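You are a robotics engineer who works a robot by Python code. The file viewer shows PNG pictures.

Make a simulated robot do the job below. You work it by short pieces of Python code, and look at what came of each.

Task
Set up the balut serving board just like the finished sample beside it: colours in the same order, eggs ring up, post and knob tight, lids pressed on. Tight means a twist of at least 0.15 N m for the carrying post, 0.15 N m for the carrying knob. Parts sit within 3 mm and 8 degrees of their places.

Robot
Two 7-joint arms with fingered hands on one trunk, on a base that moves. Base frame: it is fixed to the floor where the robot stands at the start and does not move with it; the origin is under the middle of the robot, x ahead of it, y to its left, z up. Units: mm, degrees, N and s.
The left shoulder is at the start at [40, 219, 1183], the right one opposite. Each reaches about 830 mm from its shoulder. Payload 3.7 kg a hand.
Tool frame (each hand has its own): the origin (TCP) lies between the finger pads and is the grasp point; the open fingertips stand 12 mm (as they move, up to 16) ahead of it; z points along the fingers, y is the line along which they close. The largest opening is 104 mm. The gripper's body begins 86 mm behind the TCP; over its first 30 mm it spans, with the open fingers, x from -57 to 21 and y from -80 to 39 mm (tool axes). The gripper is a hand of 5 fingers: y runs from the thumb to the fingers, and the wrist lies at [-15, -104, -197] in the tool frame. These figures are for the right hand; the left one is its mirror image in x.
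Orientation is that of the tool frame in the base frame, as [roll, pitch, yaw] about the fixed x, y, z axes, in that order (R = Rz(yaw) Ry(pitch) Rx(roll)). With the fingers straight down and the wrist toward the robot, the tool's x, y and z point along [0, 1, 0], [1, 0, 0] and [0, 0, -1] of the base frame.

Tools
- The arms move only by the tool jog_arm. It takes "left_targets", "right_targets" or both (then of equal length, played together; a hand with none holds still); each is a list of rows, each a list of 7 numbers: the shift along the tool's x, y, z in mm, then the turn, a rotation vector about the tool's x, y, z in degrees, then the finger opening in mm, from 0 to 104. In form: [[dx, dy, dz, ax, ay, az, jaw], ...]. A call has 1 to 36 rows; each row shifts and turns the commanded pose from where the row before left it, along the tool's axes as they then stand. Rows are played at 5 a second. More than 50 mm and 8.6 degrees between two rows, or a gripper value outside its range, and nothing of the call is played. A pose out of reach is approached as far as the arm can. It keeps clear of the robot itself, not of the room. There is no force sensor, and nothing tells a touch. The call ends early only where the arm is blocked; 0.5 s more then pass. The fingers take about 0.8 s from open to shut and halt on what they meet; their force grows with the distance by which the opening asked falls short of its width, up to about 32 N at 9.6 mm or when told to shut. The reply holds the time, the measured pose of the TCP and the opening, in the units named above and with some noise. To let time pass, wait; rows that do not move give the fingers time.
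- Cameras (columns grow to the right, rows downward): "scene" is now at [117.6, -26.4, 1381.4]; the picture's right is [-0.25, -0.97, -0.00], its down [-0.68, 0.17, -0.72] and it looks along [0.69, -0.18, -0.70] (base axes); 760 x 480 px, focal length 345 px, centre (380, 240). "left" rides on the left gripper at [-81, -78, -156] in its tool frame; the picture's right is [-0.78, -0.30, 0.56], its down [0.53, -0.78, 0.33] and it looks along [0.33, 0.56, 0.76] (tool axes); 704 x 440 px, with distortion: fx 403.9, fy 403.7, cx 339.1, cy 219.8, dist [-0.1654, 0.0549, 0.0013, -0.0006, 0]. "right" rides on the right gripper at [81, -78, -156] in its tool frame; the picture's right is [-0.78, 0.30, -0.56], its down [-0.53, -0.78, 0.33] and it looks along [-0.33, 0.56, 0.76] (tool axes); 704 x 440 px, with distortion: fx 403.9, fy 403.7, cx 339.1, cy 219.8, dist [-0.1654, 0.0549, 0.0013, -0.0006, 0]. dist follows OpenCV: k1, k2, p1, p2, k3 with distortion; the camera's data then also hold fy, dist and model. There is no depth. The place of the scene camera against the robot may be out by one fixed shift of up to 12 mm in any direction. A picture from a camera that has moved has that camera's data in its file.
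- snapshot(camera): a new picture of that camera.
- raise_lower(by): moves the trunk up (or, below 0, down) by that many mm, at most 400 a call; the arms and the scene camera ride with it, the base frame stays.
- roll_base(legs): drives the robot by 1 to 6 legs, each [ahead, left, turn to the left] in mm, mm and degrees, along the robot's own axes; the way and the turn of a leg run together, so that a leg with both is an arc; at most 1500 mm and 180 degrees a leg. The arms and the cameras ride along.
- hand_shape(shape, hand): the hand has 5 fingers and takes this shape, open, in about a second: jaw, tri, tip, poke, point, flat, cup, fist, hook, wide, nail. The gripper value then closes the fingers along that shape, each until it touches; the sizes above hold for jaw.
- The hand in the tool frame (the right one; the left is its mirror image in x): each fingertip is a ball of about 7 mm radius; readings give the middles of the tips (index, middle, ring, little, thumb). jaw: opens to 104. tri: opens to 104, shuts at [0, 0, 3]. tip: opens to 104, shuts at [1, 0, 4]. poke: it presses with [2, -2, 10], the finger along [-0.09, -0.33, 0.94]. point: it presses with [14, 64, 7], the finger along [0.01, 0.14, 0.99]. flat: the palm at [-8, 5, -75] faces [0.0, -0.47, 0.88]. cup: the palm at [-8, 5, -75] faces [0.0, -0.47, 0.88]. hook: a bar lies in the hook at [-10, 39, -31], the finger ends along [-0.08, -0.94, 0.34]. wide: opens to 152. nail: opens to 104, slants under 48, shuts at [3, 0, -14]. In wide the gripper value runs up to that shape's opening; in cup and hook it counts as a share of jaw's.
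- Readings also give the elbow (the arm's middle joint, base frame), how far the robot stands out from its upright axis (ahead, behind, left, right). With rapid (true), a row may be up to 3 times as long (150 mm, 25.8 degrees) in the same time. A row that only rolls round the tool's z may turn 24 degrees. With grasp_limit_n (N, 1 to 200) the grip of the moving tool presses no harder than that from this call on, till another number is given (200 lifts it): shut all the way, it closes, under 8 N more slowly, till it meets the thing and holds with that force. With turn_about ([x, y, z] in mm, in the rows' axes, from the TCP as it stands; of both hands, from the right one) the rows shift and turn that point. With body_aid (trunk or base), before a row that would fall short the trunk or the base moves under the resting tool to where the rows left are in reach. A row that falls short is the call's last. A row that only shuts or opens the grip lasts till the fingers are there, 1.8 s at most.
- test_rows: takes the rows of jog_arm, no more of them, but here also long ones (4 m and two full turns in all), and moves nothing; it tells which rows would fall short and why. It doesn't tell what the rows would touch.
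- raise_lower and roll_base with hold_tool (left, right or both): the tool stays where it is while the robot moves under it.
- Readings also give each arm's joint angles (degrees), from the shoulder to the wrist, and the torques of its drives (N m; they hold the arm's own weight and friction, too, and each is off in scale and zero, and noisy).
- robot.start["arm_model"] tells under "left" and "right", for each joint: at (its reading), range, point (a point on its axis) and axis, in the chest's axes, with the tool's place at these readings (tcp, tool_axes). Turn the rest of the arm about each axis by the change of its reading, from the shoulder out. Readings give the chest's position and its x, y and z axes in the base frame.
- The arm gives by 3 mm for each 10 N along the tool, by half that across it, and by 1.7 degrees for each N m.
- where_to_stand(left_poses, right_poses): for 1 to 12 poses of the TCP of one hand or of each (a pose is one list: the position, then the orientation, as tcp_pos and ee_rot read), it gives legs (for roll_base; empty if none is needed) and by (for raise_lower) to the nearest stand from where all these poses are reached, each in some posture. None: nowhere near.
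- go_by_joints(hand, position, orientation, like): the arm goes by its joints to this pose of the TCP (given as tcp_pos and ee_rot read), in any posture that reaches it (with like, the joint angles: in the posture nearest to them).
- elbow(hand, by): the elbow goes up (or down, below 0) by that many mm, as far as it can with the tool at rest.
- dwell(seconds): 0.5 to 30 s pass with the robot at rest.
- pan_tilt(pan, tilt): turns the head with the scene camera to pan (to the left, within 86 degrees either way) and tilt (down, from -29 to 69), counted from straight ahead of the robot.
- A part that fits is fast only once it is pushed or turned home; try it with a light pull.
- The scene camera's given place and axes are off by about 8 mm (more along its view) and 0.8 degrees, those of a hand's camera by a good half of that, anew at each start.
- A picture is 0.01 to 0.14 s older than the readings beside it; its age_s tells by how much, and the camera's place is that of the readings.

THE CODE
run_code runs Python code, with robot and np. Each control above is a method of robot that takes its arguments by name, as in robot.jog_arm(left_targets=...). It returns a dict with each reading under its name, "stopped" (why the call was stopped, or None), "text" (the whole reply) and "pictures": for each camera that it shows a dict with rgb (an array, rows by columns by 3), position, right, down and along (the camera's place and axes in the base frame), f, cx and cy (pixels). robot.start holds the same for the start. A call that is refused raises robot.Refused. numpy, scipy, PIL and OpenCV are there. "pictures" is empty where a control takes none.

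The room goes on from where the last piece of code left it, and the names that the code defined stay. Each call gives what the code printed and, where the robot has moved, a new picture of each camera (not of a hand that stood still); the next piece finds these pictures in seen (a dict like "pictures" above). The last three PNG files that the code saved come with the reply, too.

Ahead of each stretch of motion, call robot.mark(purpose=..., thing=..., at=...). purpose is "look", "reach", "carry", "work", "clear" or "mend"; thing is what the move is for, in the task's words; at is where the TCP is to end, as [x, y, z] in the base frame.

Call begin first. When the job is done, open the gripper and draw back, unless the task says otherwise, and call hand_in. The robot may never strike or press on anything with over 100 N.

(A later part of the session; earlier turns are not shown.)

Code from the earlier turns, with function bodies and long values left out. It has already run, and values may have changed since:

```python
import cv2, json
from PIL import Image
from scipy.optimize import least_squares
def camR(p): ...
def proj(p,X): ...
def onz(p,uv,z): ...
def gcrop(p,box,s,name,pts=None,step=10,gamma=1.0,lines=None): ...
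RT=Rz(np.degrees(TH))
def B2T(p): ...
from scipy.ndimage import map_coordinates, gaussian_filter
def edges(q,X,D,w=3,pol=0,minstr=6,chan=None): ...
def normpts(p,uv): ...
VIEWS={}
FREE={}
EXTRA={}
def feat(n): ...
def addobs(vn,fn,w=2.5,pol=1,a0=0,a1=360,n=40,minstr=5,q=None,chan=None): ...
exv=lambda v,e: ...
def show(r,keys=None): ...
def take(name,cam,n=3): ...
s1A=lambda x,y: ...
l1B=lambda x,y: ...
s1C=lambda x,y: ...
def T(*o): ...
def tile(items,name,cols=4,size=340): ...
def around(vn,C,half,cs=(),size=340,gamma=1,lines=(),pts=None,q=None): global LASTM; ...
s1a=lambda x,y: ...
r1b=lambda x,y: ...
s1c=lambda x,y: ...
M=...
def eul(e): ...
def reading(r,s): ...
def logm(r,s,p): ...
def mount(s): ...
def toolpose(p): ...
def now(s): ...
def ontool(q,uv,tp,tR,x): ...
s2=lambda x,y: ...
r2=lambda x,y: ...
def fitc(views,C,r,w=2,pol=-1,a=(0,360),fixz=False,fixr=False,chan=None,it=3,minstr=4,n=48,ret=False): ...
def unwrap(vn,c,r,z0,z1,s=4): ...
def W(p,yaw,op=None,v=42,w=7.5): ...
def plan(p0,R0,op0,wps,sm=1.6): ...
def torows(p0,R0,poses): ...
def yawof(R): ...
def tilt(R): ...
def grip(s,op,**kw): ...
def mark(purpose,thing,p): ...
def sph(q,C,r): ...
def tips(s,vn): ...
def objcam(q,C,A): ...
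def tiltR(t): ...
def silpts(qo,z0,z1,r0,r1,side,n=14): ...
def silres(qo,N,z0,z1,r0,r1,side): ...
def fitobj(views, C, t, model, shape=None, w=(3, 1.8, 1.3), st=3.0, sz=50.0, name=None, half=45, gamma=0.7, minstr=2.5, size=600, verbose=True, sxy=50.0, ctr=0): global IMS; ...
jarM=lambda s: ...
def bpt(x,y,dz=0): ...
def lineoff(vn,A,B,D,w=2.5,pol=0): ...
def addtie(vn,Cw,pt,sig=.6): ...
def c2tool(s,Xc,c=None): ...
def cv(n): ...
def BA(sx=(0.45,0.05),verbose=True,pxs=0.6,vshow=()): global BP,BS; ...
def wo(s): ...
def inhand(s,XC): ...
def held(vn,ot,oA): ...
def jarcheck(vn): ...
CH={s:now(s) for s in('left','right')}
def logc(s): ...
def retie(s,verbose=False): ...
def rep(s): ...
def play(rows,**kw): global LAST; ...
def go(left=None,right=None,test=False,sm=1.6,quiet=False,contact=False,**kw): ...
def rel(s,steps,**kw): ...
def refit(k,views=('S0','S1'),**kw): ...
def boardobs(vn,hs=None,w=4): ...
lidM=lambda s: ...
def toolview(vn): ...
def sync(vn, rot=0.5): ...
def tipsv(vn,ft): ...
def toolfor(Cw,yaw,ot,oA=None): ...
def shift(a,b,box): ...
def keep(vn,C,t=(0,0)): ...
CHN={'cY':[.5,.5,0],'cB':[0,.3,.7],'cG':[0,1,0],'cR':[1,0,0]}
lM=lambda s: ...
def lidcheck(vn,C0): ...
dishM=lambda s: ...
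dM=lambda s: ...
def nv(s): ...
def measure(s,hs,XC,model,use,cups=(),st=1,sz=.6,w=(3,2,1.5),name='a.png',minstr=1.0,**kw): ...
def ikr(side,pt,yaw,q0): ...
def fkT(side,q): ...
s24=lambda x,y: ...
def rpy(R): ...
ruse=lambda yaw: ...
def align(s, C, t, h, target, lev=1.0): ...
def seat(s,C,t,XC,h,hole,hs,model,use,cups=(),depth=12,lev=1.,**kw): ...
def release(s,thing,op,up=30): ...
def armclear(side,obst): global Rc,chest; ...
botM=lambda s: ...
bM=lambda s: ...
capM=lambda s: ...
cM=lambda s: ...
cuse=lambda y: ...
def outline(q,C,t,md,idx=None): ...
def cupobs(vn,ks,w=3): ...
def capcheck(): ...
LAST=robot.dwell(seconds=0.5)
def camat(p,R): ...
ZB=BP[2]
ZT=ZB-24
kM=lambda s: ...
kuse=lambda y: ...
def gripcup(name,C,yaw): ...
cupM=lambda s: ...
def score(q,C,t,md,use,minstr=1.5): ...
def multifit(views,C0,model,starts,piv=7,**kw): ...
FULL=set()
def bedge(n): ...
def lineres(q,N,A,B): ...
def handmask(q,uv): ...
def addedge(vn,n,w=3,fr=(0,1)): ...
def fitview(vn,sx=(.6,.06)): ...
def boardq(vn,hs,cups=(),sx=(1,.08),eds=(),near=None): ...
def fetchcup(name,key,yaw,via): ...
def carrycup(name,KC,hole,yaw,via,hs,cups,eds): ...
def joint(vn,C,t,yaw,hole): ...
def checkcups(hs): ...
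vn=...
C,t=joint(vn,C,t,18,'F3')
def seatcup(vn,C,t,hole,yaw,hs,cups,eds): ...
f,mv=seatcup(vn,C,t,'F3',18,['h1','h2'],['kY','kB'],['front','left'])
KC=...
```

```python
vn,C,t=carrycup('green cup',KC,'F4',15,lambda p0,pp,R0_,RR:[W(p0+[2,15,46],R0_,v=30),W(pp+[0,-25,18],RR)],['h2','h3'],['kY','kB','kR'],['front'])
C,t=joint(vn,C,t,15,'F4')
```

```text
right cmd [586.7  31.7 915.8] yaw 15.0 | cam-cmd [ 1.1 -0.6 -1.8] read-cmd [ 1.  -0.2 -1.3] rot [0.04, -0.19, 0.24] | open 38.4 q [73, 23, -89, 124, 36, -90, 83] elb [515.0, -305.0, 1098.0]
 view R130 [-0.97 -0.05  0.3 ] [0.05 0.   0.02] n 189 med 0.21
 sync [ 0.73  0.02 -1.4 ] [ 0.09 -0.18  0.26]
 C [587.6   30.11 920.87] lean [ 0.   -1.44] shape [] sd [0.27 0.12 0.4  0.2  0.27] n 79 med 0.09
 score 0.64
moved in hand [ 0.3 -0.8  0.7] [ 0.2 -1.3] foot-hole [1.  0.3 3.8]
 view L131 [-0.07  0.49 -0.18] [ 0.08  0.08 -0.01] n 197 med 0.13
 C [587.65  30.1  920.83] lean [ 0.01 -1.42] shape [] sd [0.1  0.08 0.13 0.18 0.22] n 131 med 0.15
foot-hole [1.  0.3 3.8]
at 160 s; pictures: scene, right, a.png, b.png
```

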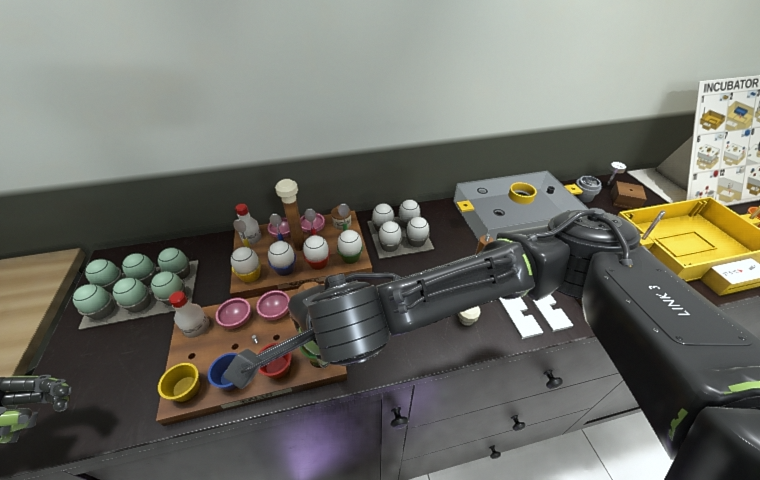

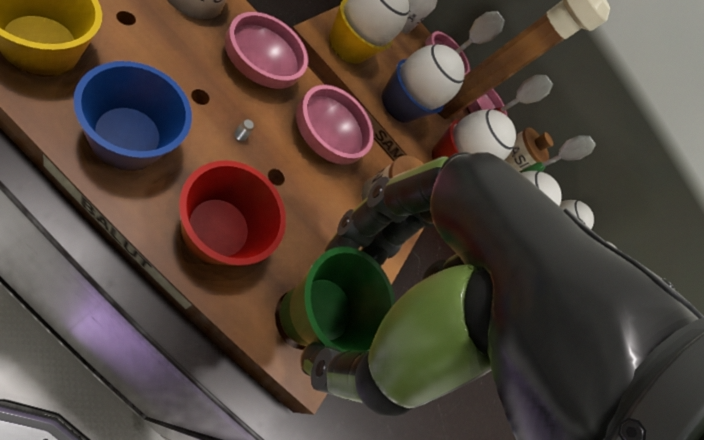

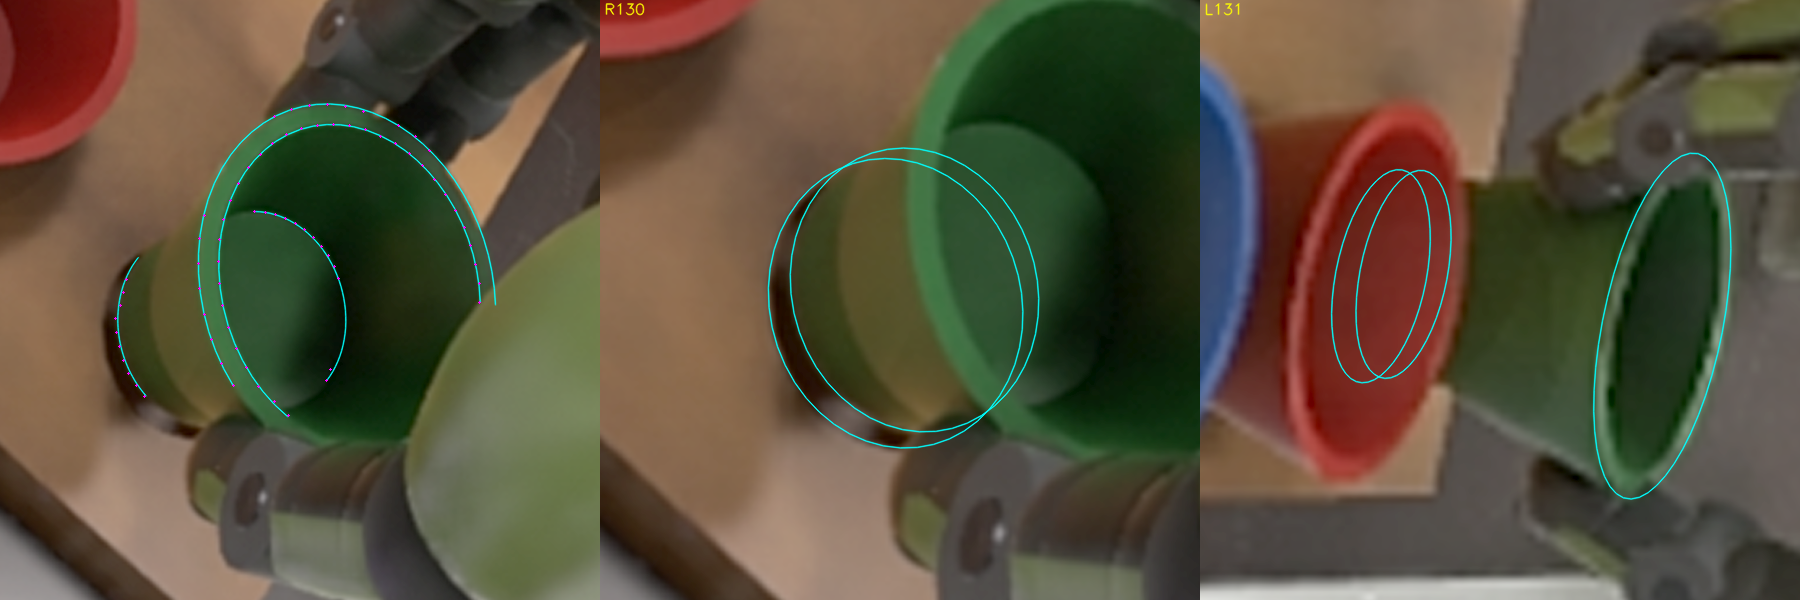

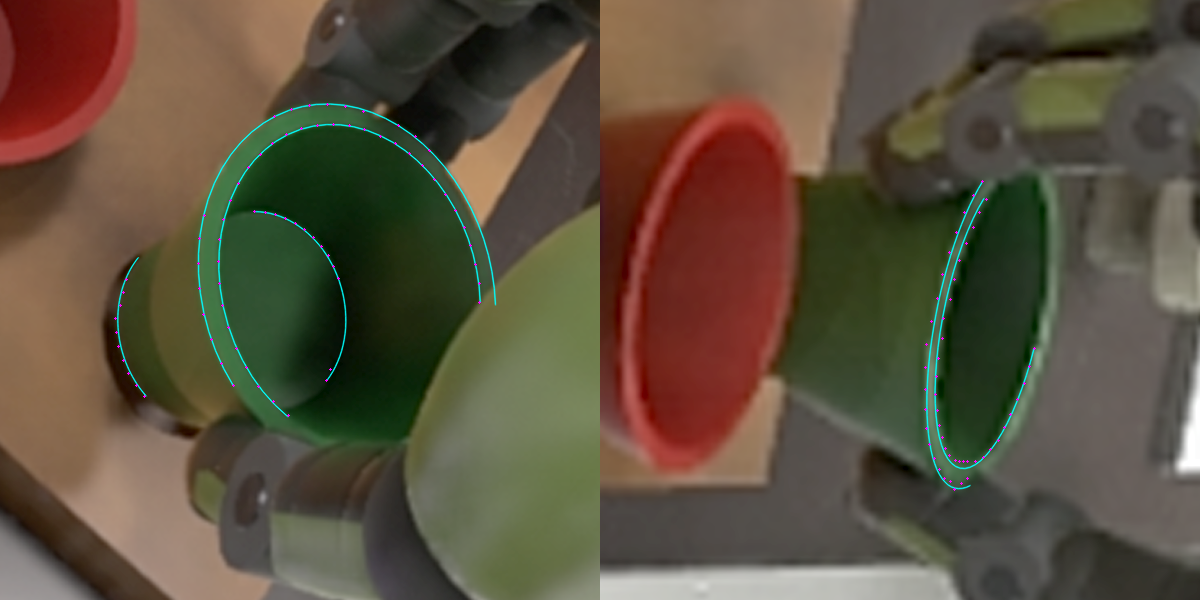

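```python
f,mv=seatcup(vn,C,t,'F4',15,['h2','h3'],['kY','kB','kR'],['front'])
# ring: dark line -> find its middle
def ridge(q,X,D,w=3,minstr=6):
    im=q['rgb'].astype(float).mean(2); a=proj(q,X); tng=np.gradient(a,axis=0); n=np.c_[tng[:,1],-tng[:,0]]; n/=np.linalg.norm(n,axis=1)[:,None]+1e-9
    t=np.arange(-w-4,w+4.01,.25); out=[];idx=[]
    for i,(p0,nn) in enumerate(zip(a,n)):
        if not(w+5<p0[0]<im.shape[1]-w-6 and w+5<p0[1]<im.shape[0]-w-6): continue
        xy=p0+t[:,None]*nn; pr=gaussian_filter(map_coordinates(im,[xy[:,1],xy[:,0]],order=1),2.5,mode='nearest')
        s=np.full(len(t),-99.); s[12:-12]=np.minimum(pr[:-24],pr[24:])-pr[12:-12]
        j=np.argmax(s[16:-16])+16
        if s[j]<minstr: continue
        j=j-3+np.argmin(pr[j-3:j+4]); den=pr[j-1]-2*pr[j]+pr[j+1]; dd=np.clip((pr[j-1]-pr[j+1])/(2*den+1e-9),-1,1)
        out.append(p0+(t[j]+dd*.25)*nn); idx.append(i)
    return np.array(out).reshape(-1,2),np.array(idx,int)
if 'edges0' not in globals(): edges0=edges
def edges(q,X,D,w=3,pol=0,minstr=6,chan=None):
    return ridge(q,X,D,w,max(minstr,6)) if pol==2 else edges0(q,X,D,w,pol,minstr,chan)
def facing(q,C,half=105):
    d=q['position'][:2]-np.array(C[:2]); a=np.degrees(np.arctan2(d[1],d[0])); return a-half,a+half
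EG={}; ims=[]
for k in('eggFL','eggFR','eggBL','eggBR'):
    C0=T(*M[k])[0]; vs=[cv(v) for v in('L1','R1','R0','R10')]
    C,t,sh=fitobj([(q,[(0,*facing(q,C0))]) for q in vs],C0,[0,0],lambda s:[('c',0,s[0],2)],[16],st=5,half=35,size=300,w=(4,2,1.5),ctr=-10); EG[k]=(C,t); ims+=IMS
C0=T(*M['sm eggG'])[0]; vs=[cv(v) for v in('L1','L0','R0','L6')]
C,t,sh=fitobj([(q,[(0,*facing(q,C0))]) for q in vs],C0,[0,0],lambda s:[('c',0,s[0],2)],[16],st=5,half=35,size=300,w=(4,2,1.5),ctr=-10); ims+=IMS; SE=C
print('sample ring over board',C[2]-ZB,'tray ring over table',[round(v[0][2]-ZT,1) for v in EG.values()])
tile(ims,'a.png',4,300)
```

```text
right cmd [586.4  32.2 898.4] yaw 15.1 | cam-cmd [ 0.9  0.6 -0.1] read-cmd [ 0.1 -0.8 -0.3] rot [0.16, -0.23, 0.1] | open 38.7 q [71, 22, -91, 122, 34, -89, 84] elb [515.0, -301.0, 1089.0]
 view R132 [-1.84 -0.84  0.99] [0.   0.04 0.05] n 158 med 0.19
 C [586.15  31.11 905.6 ] lean [-0.56  0.04] shape [] sd [0.43 0.19 0.61 0.23 0.42] n 68 med 0.08
moved in hand [-0.   0.1 -0.2] foot-hole [ -0.    0.2 -11.5] tool-cmd [-0.4  0.3  0.9]
 C [ 823.11 -152.13  908.39] lean [-1.67 -1.28] shape [17.37] sd [0.21 0.11 0.51 2.   1.16 0.11] n 101 med 0.12
 C [ 821.59 -214.05  908.82] lean [-1.93 -1.25] shape [17.41] sd [0.22 0.11 0.48 2.01 1.14 0.1 ] n 100 med 0.12
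 C [ 885.09 -153.36  908.33] lean [-2.05 -1.79] shape [17.38] sd [0.37 0.16 0.7  2.4  1.42 0.17] n 96 med 0.12
 C [ 883.69 -215.32  908.78] lean [-3.39 -1.09] shape [17.36] sd [0.41 0.19 0.73 2.7  1.5  0.19] n 95 med 0.14
 C [788.6  -58.75 935.21] lean [-1.12  0.06] shape [17.4] sd [0.25 0.07 0.41 1.4  0.74 0.08] n 106 med 0.09
sample ring over board 60.32401966313694 tray ring over table [np.float64(57.5), np.float64(57.9), np.float64(57.4), np.float64(57.9)]
at 161 s; pictures: scene, right, c.png, a.png
```

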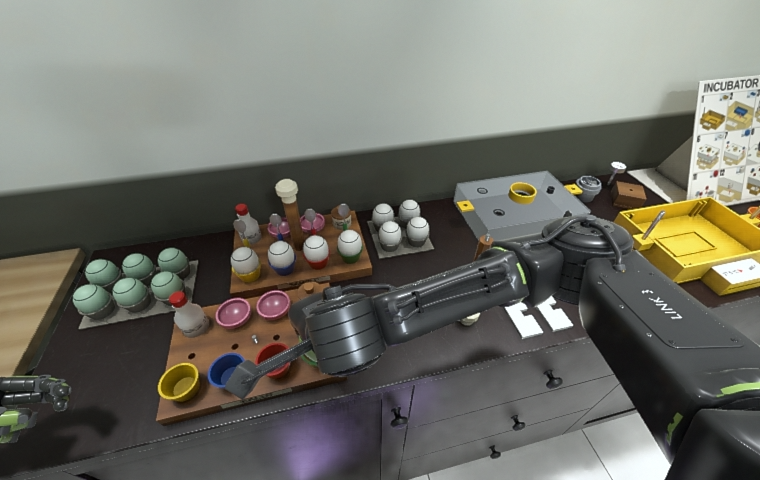

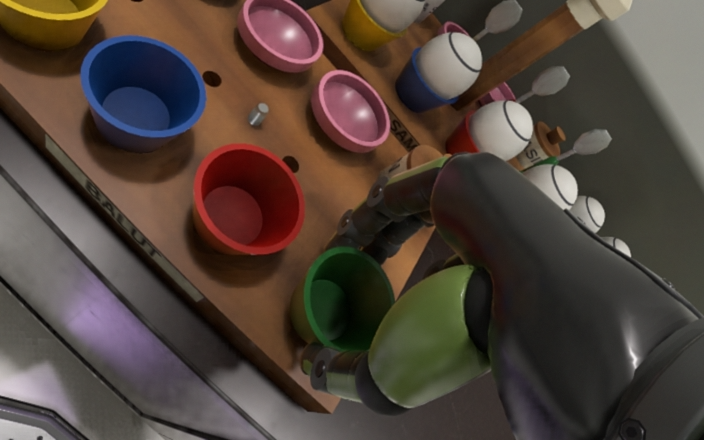

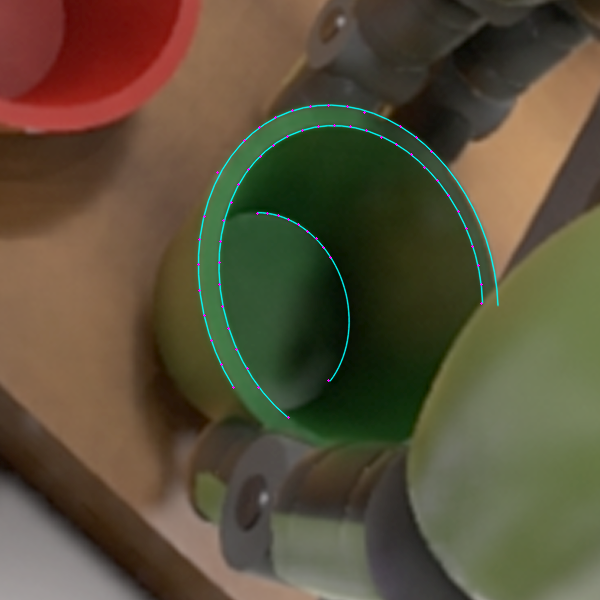

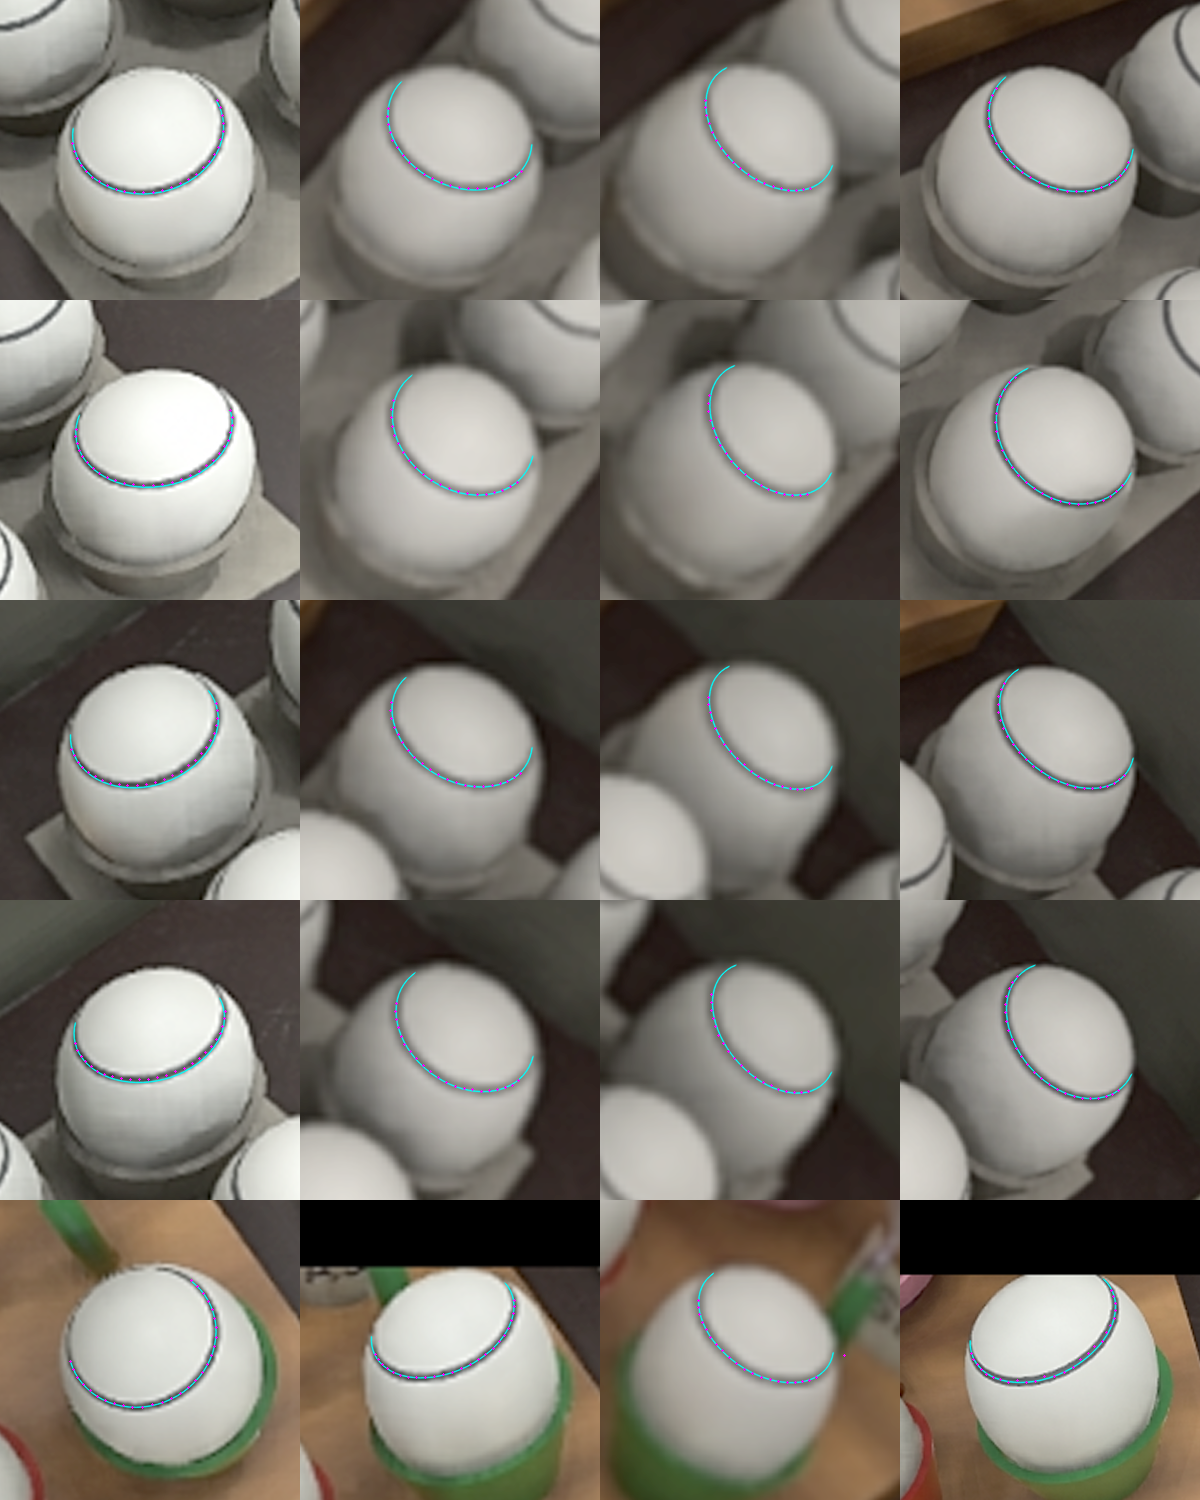

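```python
def eggsil(q,Cc,a,c,A=np.eye(3),n=72):
    S=A@np.diag([a,a,c]); o=np.linalg.solve(S,q['position']-Cc); d=np.linalg.norm(o); e=o/d
    u=np.cross(e,[0,0,1.]);u/=np.linalg.norm(u);v=np.cross(u,e); th=np.linspace(0,2*np.pi,n,endpoint=False)
    P=e/d+np.sqrt(1-1/d**2)*(np.cos(th)[:,None]*u+np.sin(th)[:,None]*v); X=P@S.T+Cc; D=X-Cc
    return X,D/np.linalg.norm(D,axis=1)[:,None]
def eggres(q,N,Cc,a,c,A=np.eye(3)):
    Si=np.linalg.inv(A@np.diag([a,a,c])); o=Si@(q['position']-Cc); d=(N@camR(q).T)@Si.T; d/=np.linalg.norm(d,axis=1)[:,None]
    return (np.linalg.norm(np.cross(o,d),axis=1)-1)*a*q['f']/np.linalg.norm(q['position']-Cc)
items=[('L30',None)]
def fitegg(lst):
    x=np.array([23.,32,22.])
    for w in(5,3,2):
        O=[]
        for v,C in lst:
            q=cv(v); X,D=eggsil(q,C-[0,0,x[2]],x[0],x[1]); m=X[:,2]>C[2]-26; uv,_=edges(q,X[m],D[m],w,-1,4); O.append((q,normpts(q,uv),C))
        x=least_squares(lambda x:np.concatenate([eggres(q,N,C-[0,0,x[2]],x[0],x[1]) for q,N,C in O]),x,loss='cauchy',f_scale=.4).x
    return x
lst=[('R10',EG['eggFR'][0]),('R10',EG['eggFL'][0]),('L1',EG['eggFR'][0]),('L1',EG['eggBR'][0]),('R117',EG['eggBL'][0]),('R127',EG['eggFL'][0]),('L17',SE),('L6',SE),('R117',SE)]
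lst=[l for l in lst if l[0] in VIEWS]
ES=fitegg(lst); print(ES,[l[0] for l in lst])
ims=[]
for v,C in lst:
    q=cv(v); X,_=eggsil(q,C-[0,0,ES[2]],ES[0],ES[1]); ims.append(around(v,C-[0,0,22],45,[(C,17.4)]+([(np.r_[C[:2],ZT+24],24)] if C is not SE else []),lines=[X],size=450,gamma=.8))
tile(ims,'a.png',3,450)
```

```text
[23.6 29.5 20.3] ['R10', 'R10', 'L1', 'L1', 'R117', 'R127', 'L17', 'L6', 'R117']
at 161 s; pictures: a.png
```

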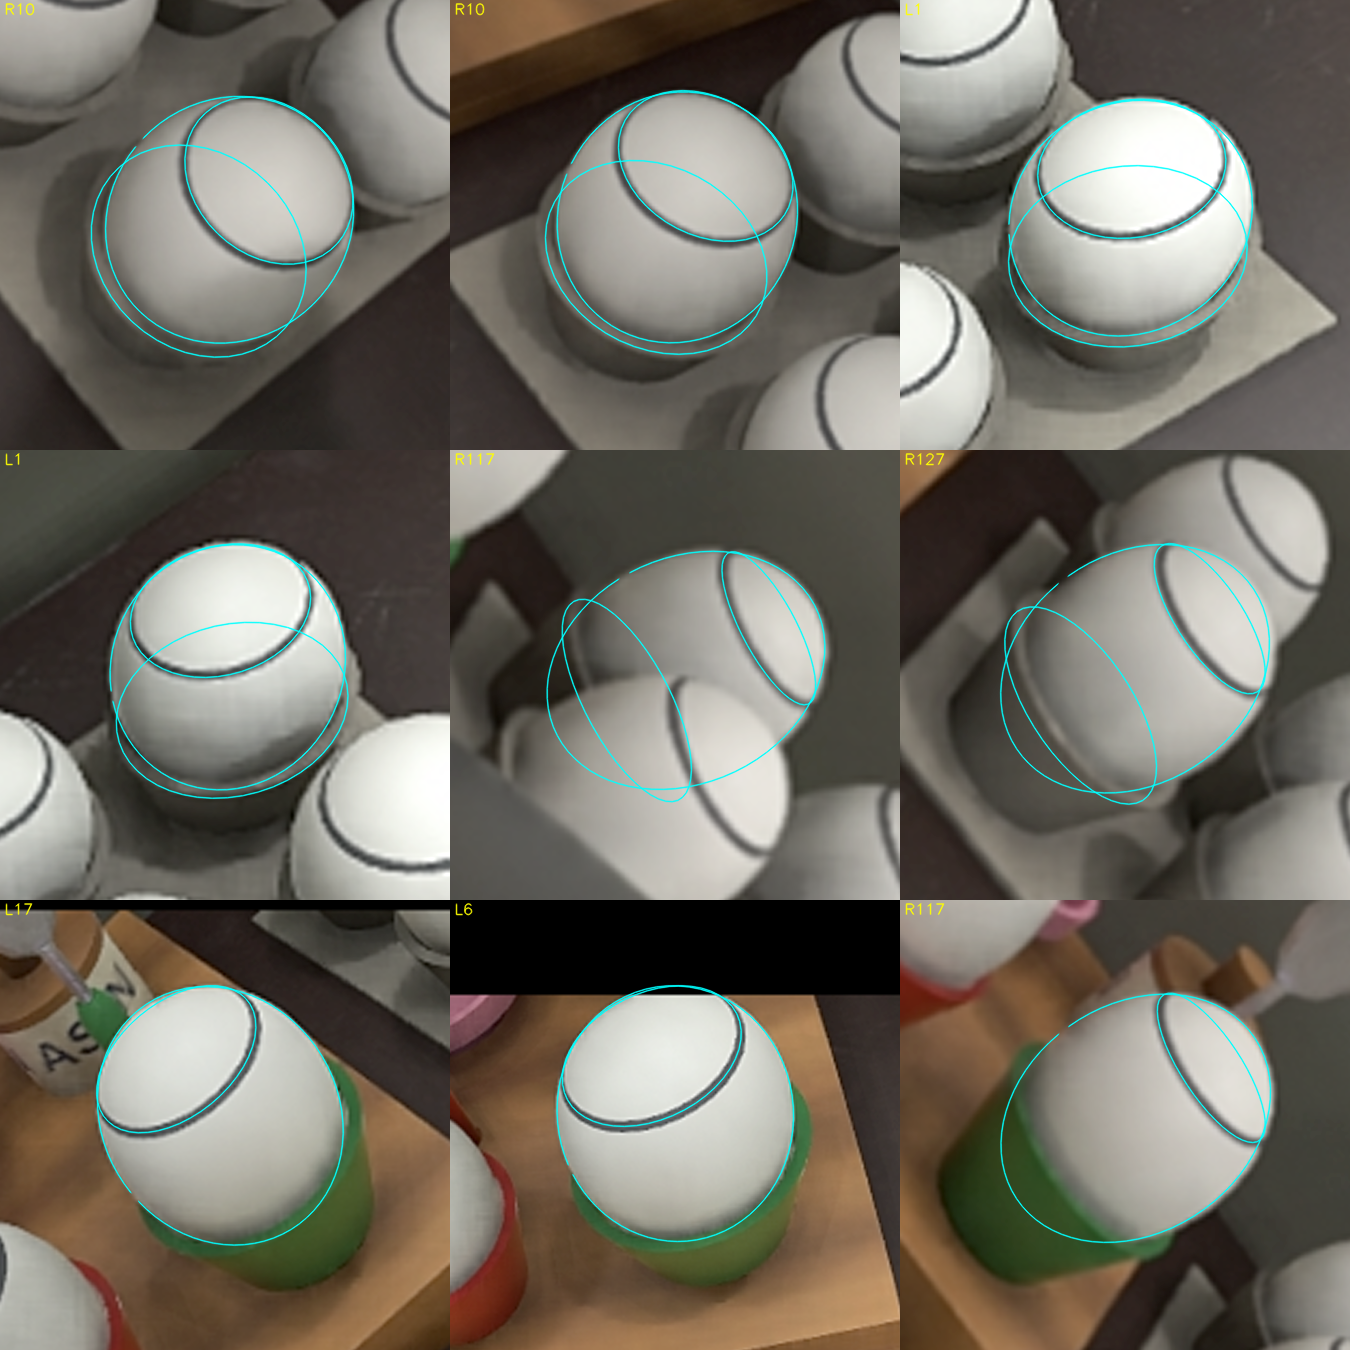

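```python
for vn,uv in(('L1',l1B(700,258)),('L1',l1B(1000,65)),('L3',(440,15)),('R10',(290,85))): print(vn,onz(cv(vn),uv,ZT))
print('dado',T(('L1',l1B(430,20)),('L1',l1B(430,20))) if 0 else '')
def wallline(u,z): return np.array([[u,v,z] for v in np.linspace(-500,500,60)])
ims=[]
for vn in('L1','R10','S30','L30'):
    q=cv(vn); ims.append(cv2.resize(gcrop(q,(0,0,704,440),1,None,step=0,gamma=.55,lines=[proj(q,wallline(u,ZT)[abs(wallline(u,ZT)[:,1]-(-100 if vn!='L30' else 0))<260]) for u in(945,960)]),(880,550)))
Image.fromarray(np.vstack([np.hstack(ims[:2]),np.hstack(ims[2:])])).save('a.png')
p0=CH['right'][0]
for k,y in(('eggFL',42),('eggFR',42),('eggBL',20),('eggBR',15)):
    g=EG[k][0]-[0,0,14.6]; go(right=[W(p0+[0,0,60],15),W(g+[0,0,60],y),W(g,y)],test=True)
```

```text
L1 [ 958.9 -103.5  850.9]
L1 [ 952.1 -234.1  850.9]
L3 [959.5 212.3 850.9]
R10 [ 943.6 -154.1  850.9]
dado 
12 rows every row is in reach
right fingertips at the last pose, as now bent (base frame): [[796.0, -284.0, 890.0], [807.0, -298.0, 890.0], [789.0, -327.0, 960.0], [794.0, -339.0, 964.0], [755.0, -319.0, 891.0]]
13 rows every row is in reach
right fingertips at the last pose, as now bent (base frame): [[782.0, -344.0, 890.0], [794.0, -359.0, 890.0], [776.0, -388.0, 960.0], [781.0, -399.0, 964.0], [742.0, -379.0, 891.0]]
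13 rows every row is in reach
right fingertips at the last pose, as now bent (base frame): [[863.0, -304.0, 890.0], [868.0, -321.0, 890.0], [840.0, -342.0, 960.0], [840.0, -354.0, 964.0], [812.0, -321.0, 891.0]]
14 rows every row is in reach
right fingertips at the last pose, as now bent (base frame): [[851.0, -366.0, 890.0], [854.0, -384.0, 890.0], [825.0, -402.0, 960.0], [824.0, -414.0, 964.0], [799.0, -379.0, 891.0]]
at 161 s; pictures: scene, a.png
```

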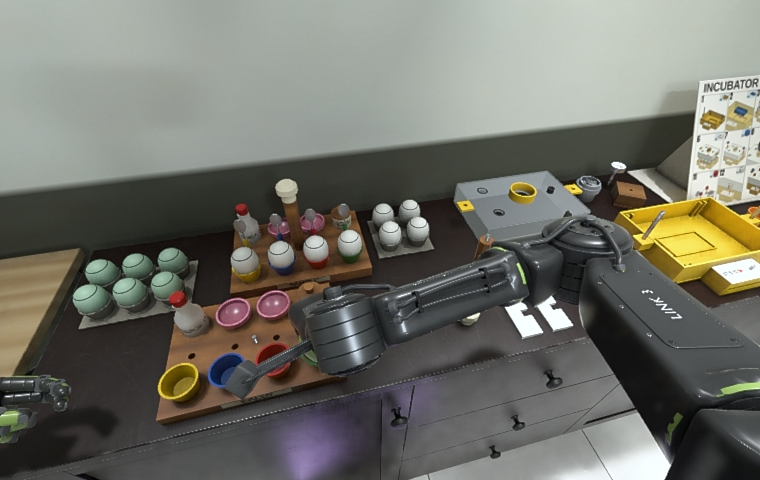

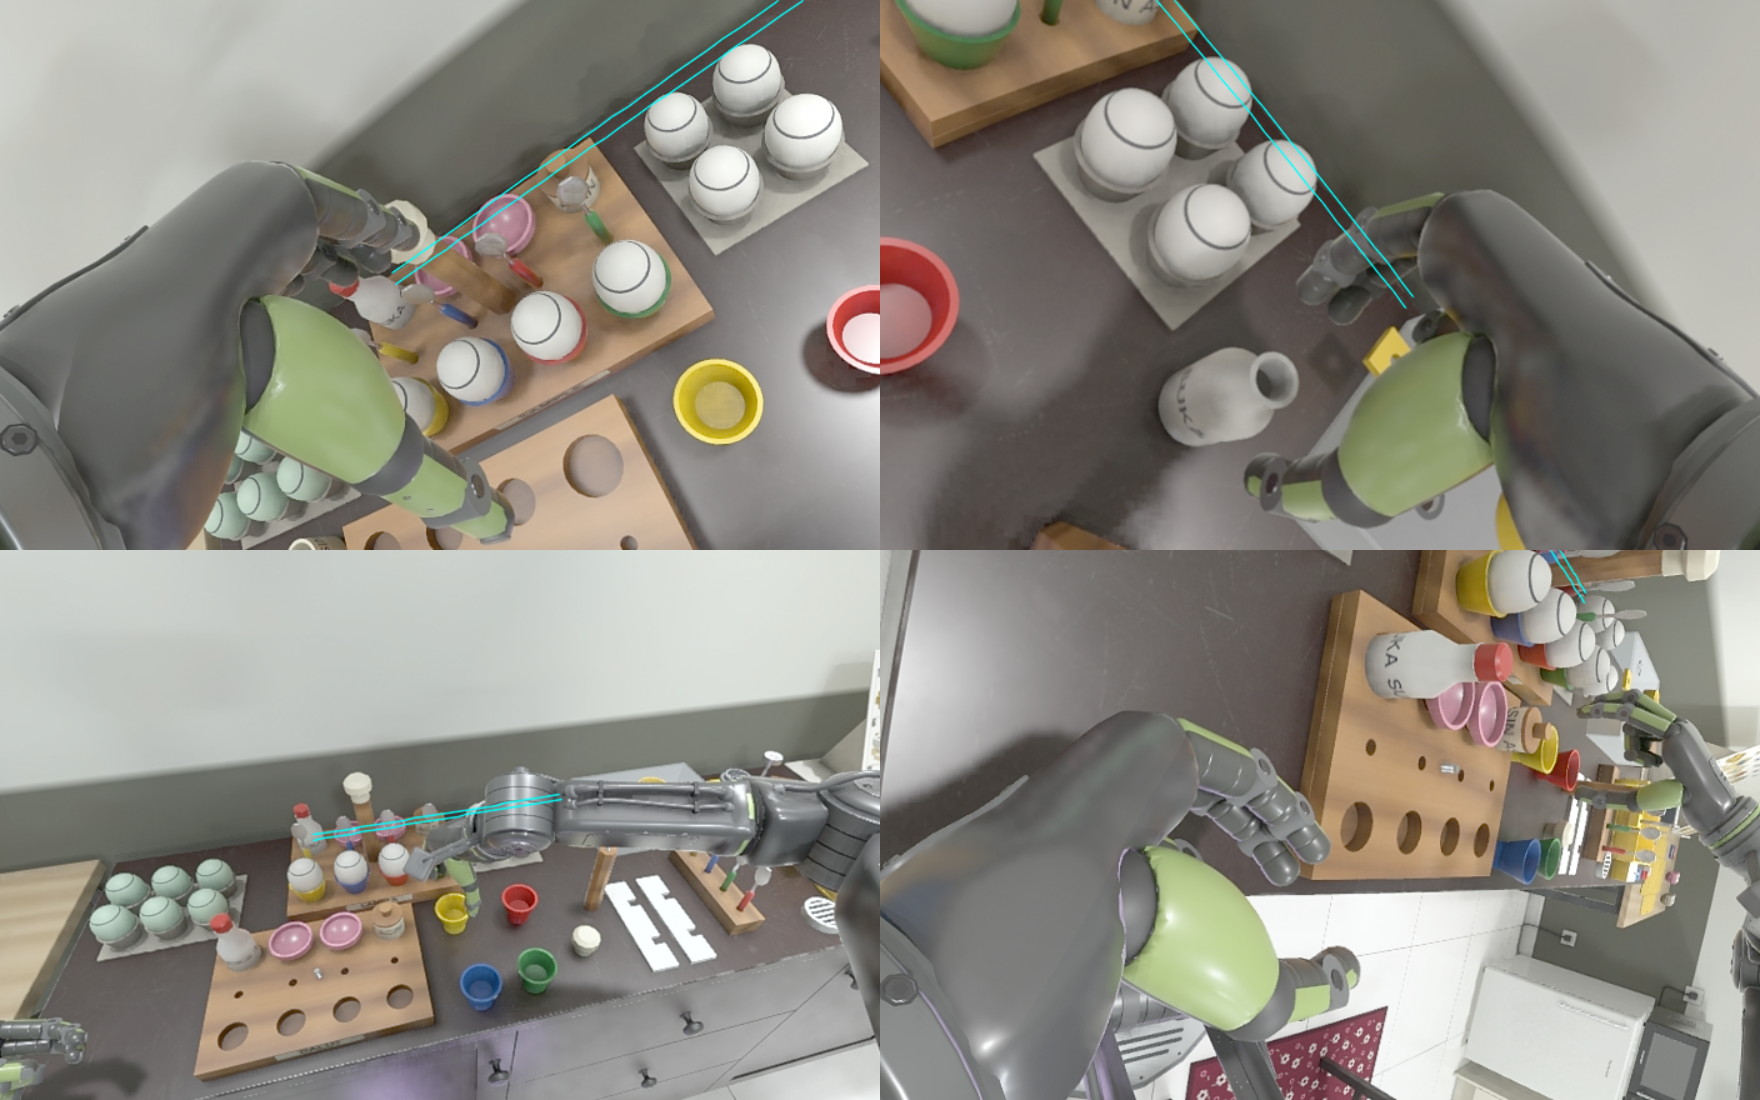

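```python
import inspect
q=take('S_e0','scene',4)
Image.fromarray(cv2.resize(q['rgb'],None,fx=2,fy=2,interpolation=cv2.INTER_CUBIC)).save('a.png')
print(EG)
ims=[around('S_e0',np.array([853,-184,900.]),110,[(EG[k][0],17.4) for k in EG],size=700)]
ims.append(around('S_e0',np.array([790,38,920.]),150,size=700))
tile(ims,'b.png',2,700)
print([k for k in VIEWS])
```

```text
{'eggFL': (array([ 823.1, -152.1,  908.4]), array([-1.7, -1.3])), 'eggFR': (array([ 821.6, -214.1,  908.8]), array([-1.9, -1.3])), 'eggBL': (array([ 885.1, -153.4,  908.3]), array([-2. , -1.8])), 'eggBR': (array([ 883.7, -215.3,  908.8]), array([-3.4, -1.1]))}
['S0', 'L0', 'R0', 'S1', 'L1', 'R1', 'S2', 'L2', 'R2', 'L3', 'S3', 'L4', 'L5', 'L6', 'S6', 'L7', 'L8', 'L9', 'S9', 'L10', 'L11', 'S11', 'L12', 'L13', 'L14', 'L15', 'S15', 'L16', 'L17', 'S17', 'L18', 'L19', 'L20', 'L21', 'S21', 'L22', 'S22', 'L23', 'S23', 'L101', 'L102', 'R3', 'L24', 'R4', 'S24', 'R5', 'R6', 'R7', 'R8', 'R9', 'S25', 'R103', 'R104', 'R10', 'L25', 'L26', 'R11', 'R12', 'S26', 'R105', 'R106', 'L27', 'R13', 'S27', 'L28', 'S28', 'L107', 'L108', 'L109', 'L110', 'L111', 'L112', 'L30', 'S30', 'R14', 'R113', 'R114', 'L115', 'R116', 'R117', 'R118', 'L119', 'R120', 'R121', 'L122', 'S123', 'R124', 'L125', 'R126', 'R127', 'L128', 'S129', 'R130', 'L131', 'R132', 'S_e0']
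at 161 s; pictures: a.png, b.png
```

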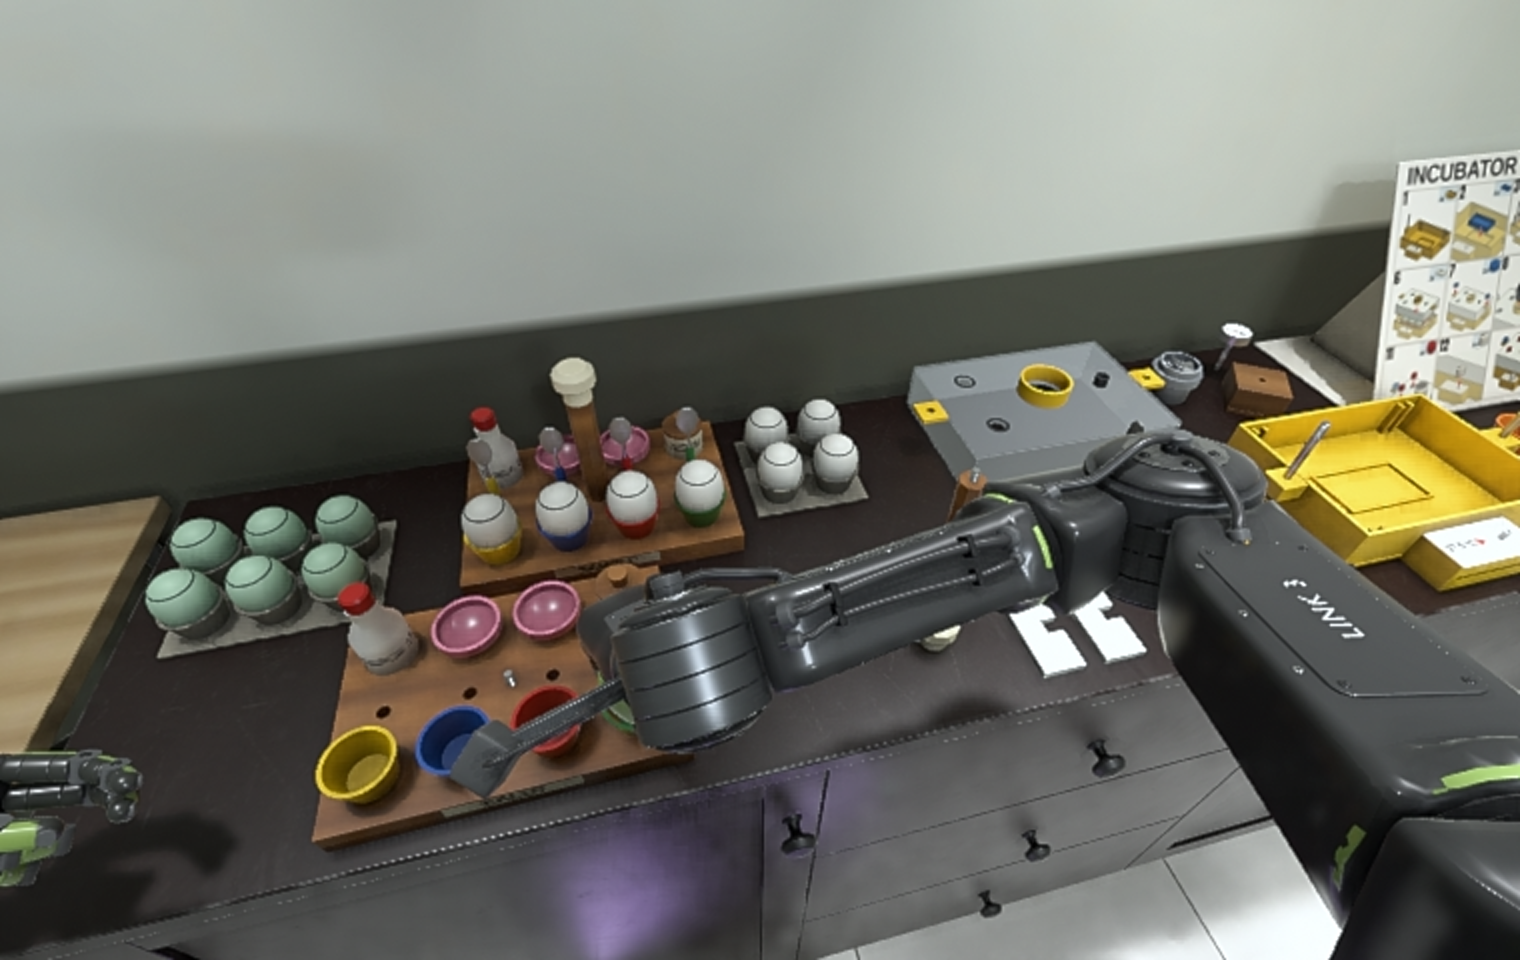

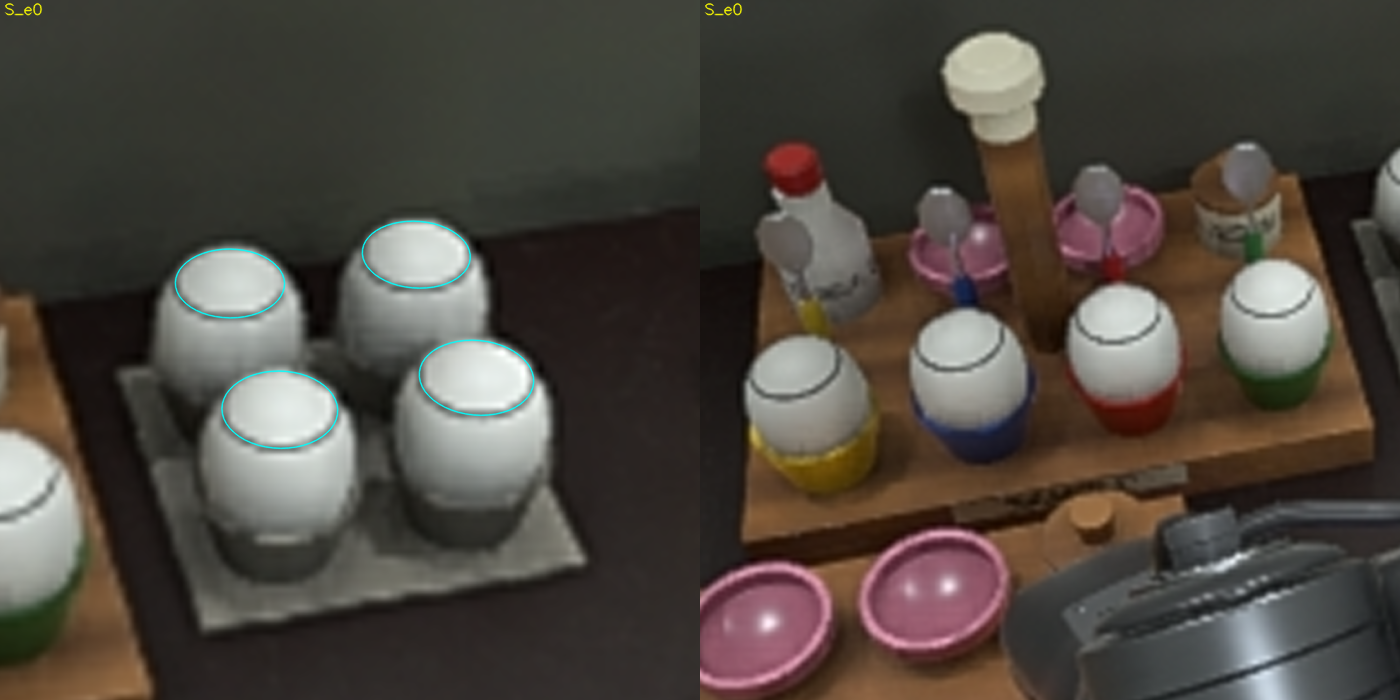

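```python
FULL.add('F4'); FREE['kG']=np.r_[feat('F4')[0]+[0,0,30.1],26.3]; CHN['kG']=CHN['cG']
release('right','green cup',68,26)
s='right'; E=EG['eggFL'][0]; yaw=42
g=E+[0,0,-14.6]
mark('reach','egg',g)
p0,R0_=CH[s]
wps=[W(p0+[12,-12,28],17,66),W([700,-75,968],28,62),W(g+[-12,8,62],41,62),W(g+[0,0,42],yaw,62,v=22)]
go(right=wps,test=True)
go(right=wps,sm=1.8)
vn=nv(s); take(vn,s,4); print(vn)
print({k:v for k,v in LAST.items() if 'tip' in k})
q=cv(vn)
tile([around(vn,E,70,[(EG[k][0],17.4) for k in EG],size=800)],'a.png',1,800)
```

```text
10 rows every row is in reach
right fingertips at the last pose, as now bent (base frame): [[810.0, -275.0, 932.0], [820.0, -290.0, 932.0], [788.0, -328.0, 992.0], [792.0, -339.0, 998.0], [744.0, -325.0, 933.0]]
right cmd [ 823.1 -152.1  935.8] yaw 42.0 | cam-cmd [-0.8  0.4 -0.6] read-cmd [-0.3 -0.2 -0.2] rot [-0.06, 0.02, -0.07] | open 62.2 q [77, 36, -76, 69, 86, -56, -13] elb [490.0, -370.0, 1127.0]
R133
{'left_fingertips': [[-8.2, 23.7, 3.7], [7.8, 23.5, 4.3], [24.5, -7.6, -56.0], [35.7, -8.0, -62.2], [-0.6, -24.5, 3.1]], 'right_fingertips': [[7.9, 38.3, 3.8], [-9.2, 37.7, 4.2], [-25.6, -7.1, -55.5], [-37.4, -8.2, -61.7], [0.1, -39.9, 2.8]]}
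at 166 s; pictures: scene, right, a.png
```

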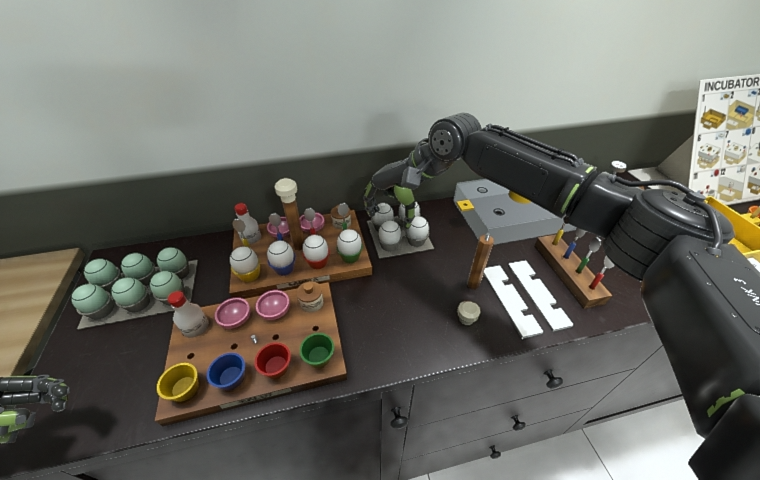

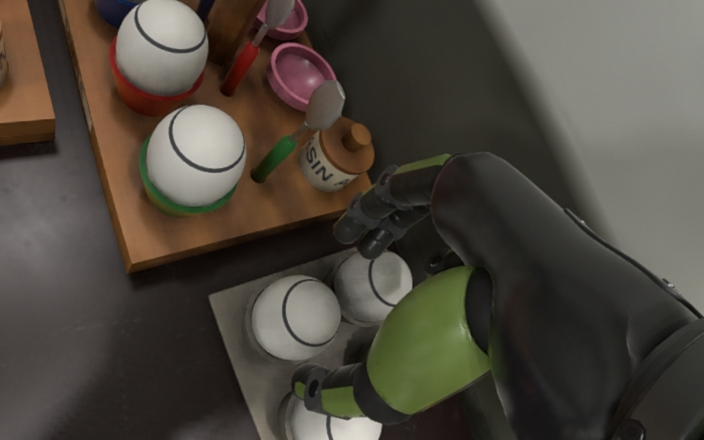

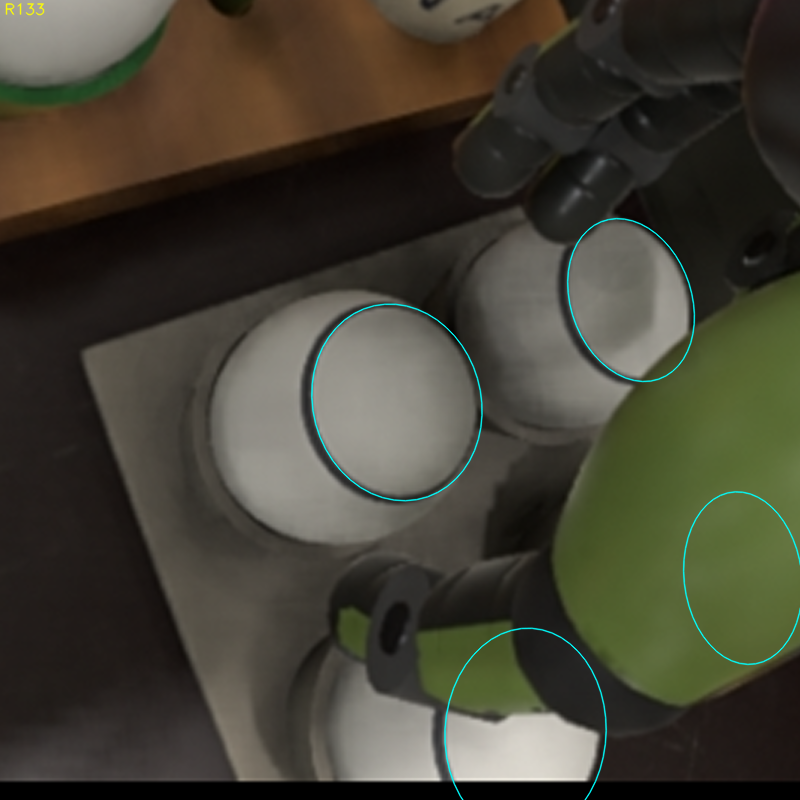

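```python
def dr(vn,k=1.):
    s=VIEWS[vn]['cam']; EXTRA.pop(vn,None); EXTRA[vn]=np.r_[RT@(CH[s][0]-toolview(vn)[0])*k,0,0,0]
def eM(s): return [('c',0,17.4,2)]
dr(vn); q=cv(vn)
for k in ['eggFL','eggBL']:
    C,t,_=fitobj([(q,[(0,)+facing(q,EG[k][0],115)])],EG[k][0],EG[k][1],eM,st=3,sz=1,half=35,w=(4,2.5,1.5),name='a.png' if k=='eggFL' else None)
    print(k,C-EG[k][0], 'tool',toolview(vn)[1].T@(C-toolview(vn)[0]))
    if k=='eggFL': CFL=C
print(fitegg([(vn,CFL)]))
tile([around(vn,np.array([843,-59,920.]),70,size=900,gamma=.8)],'b.png',1,900)
```

```text
C [ 823.03 -152.6   907.81] lean [-0.88 -0.28] shape [] sd [0.44 0.1  0.75 1.81 1.17] n 35 med 0.06
eggFL [-0.1 -0.5 -0.6] tool [-0.3 -0.4 28. ]
 C [ 884.53 -152.95  908.5 ] lean [-1.54 -4.77] shape [] sd [0.97 0.24 0.96 2.12 1.35] n 27 med 0.10
eggBL [-0.6  0.4  0.2] tool [-41.6  45.2  27.3]
[23.6 28.5 19.8]
at 166 s; pictures: a.png, b.png
```

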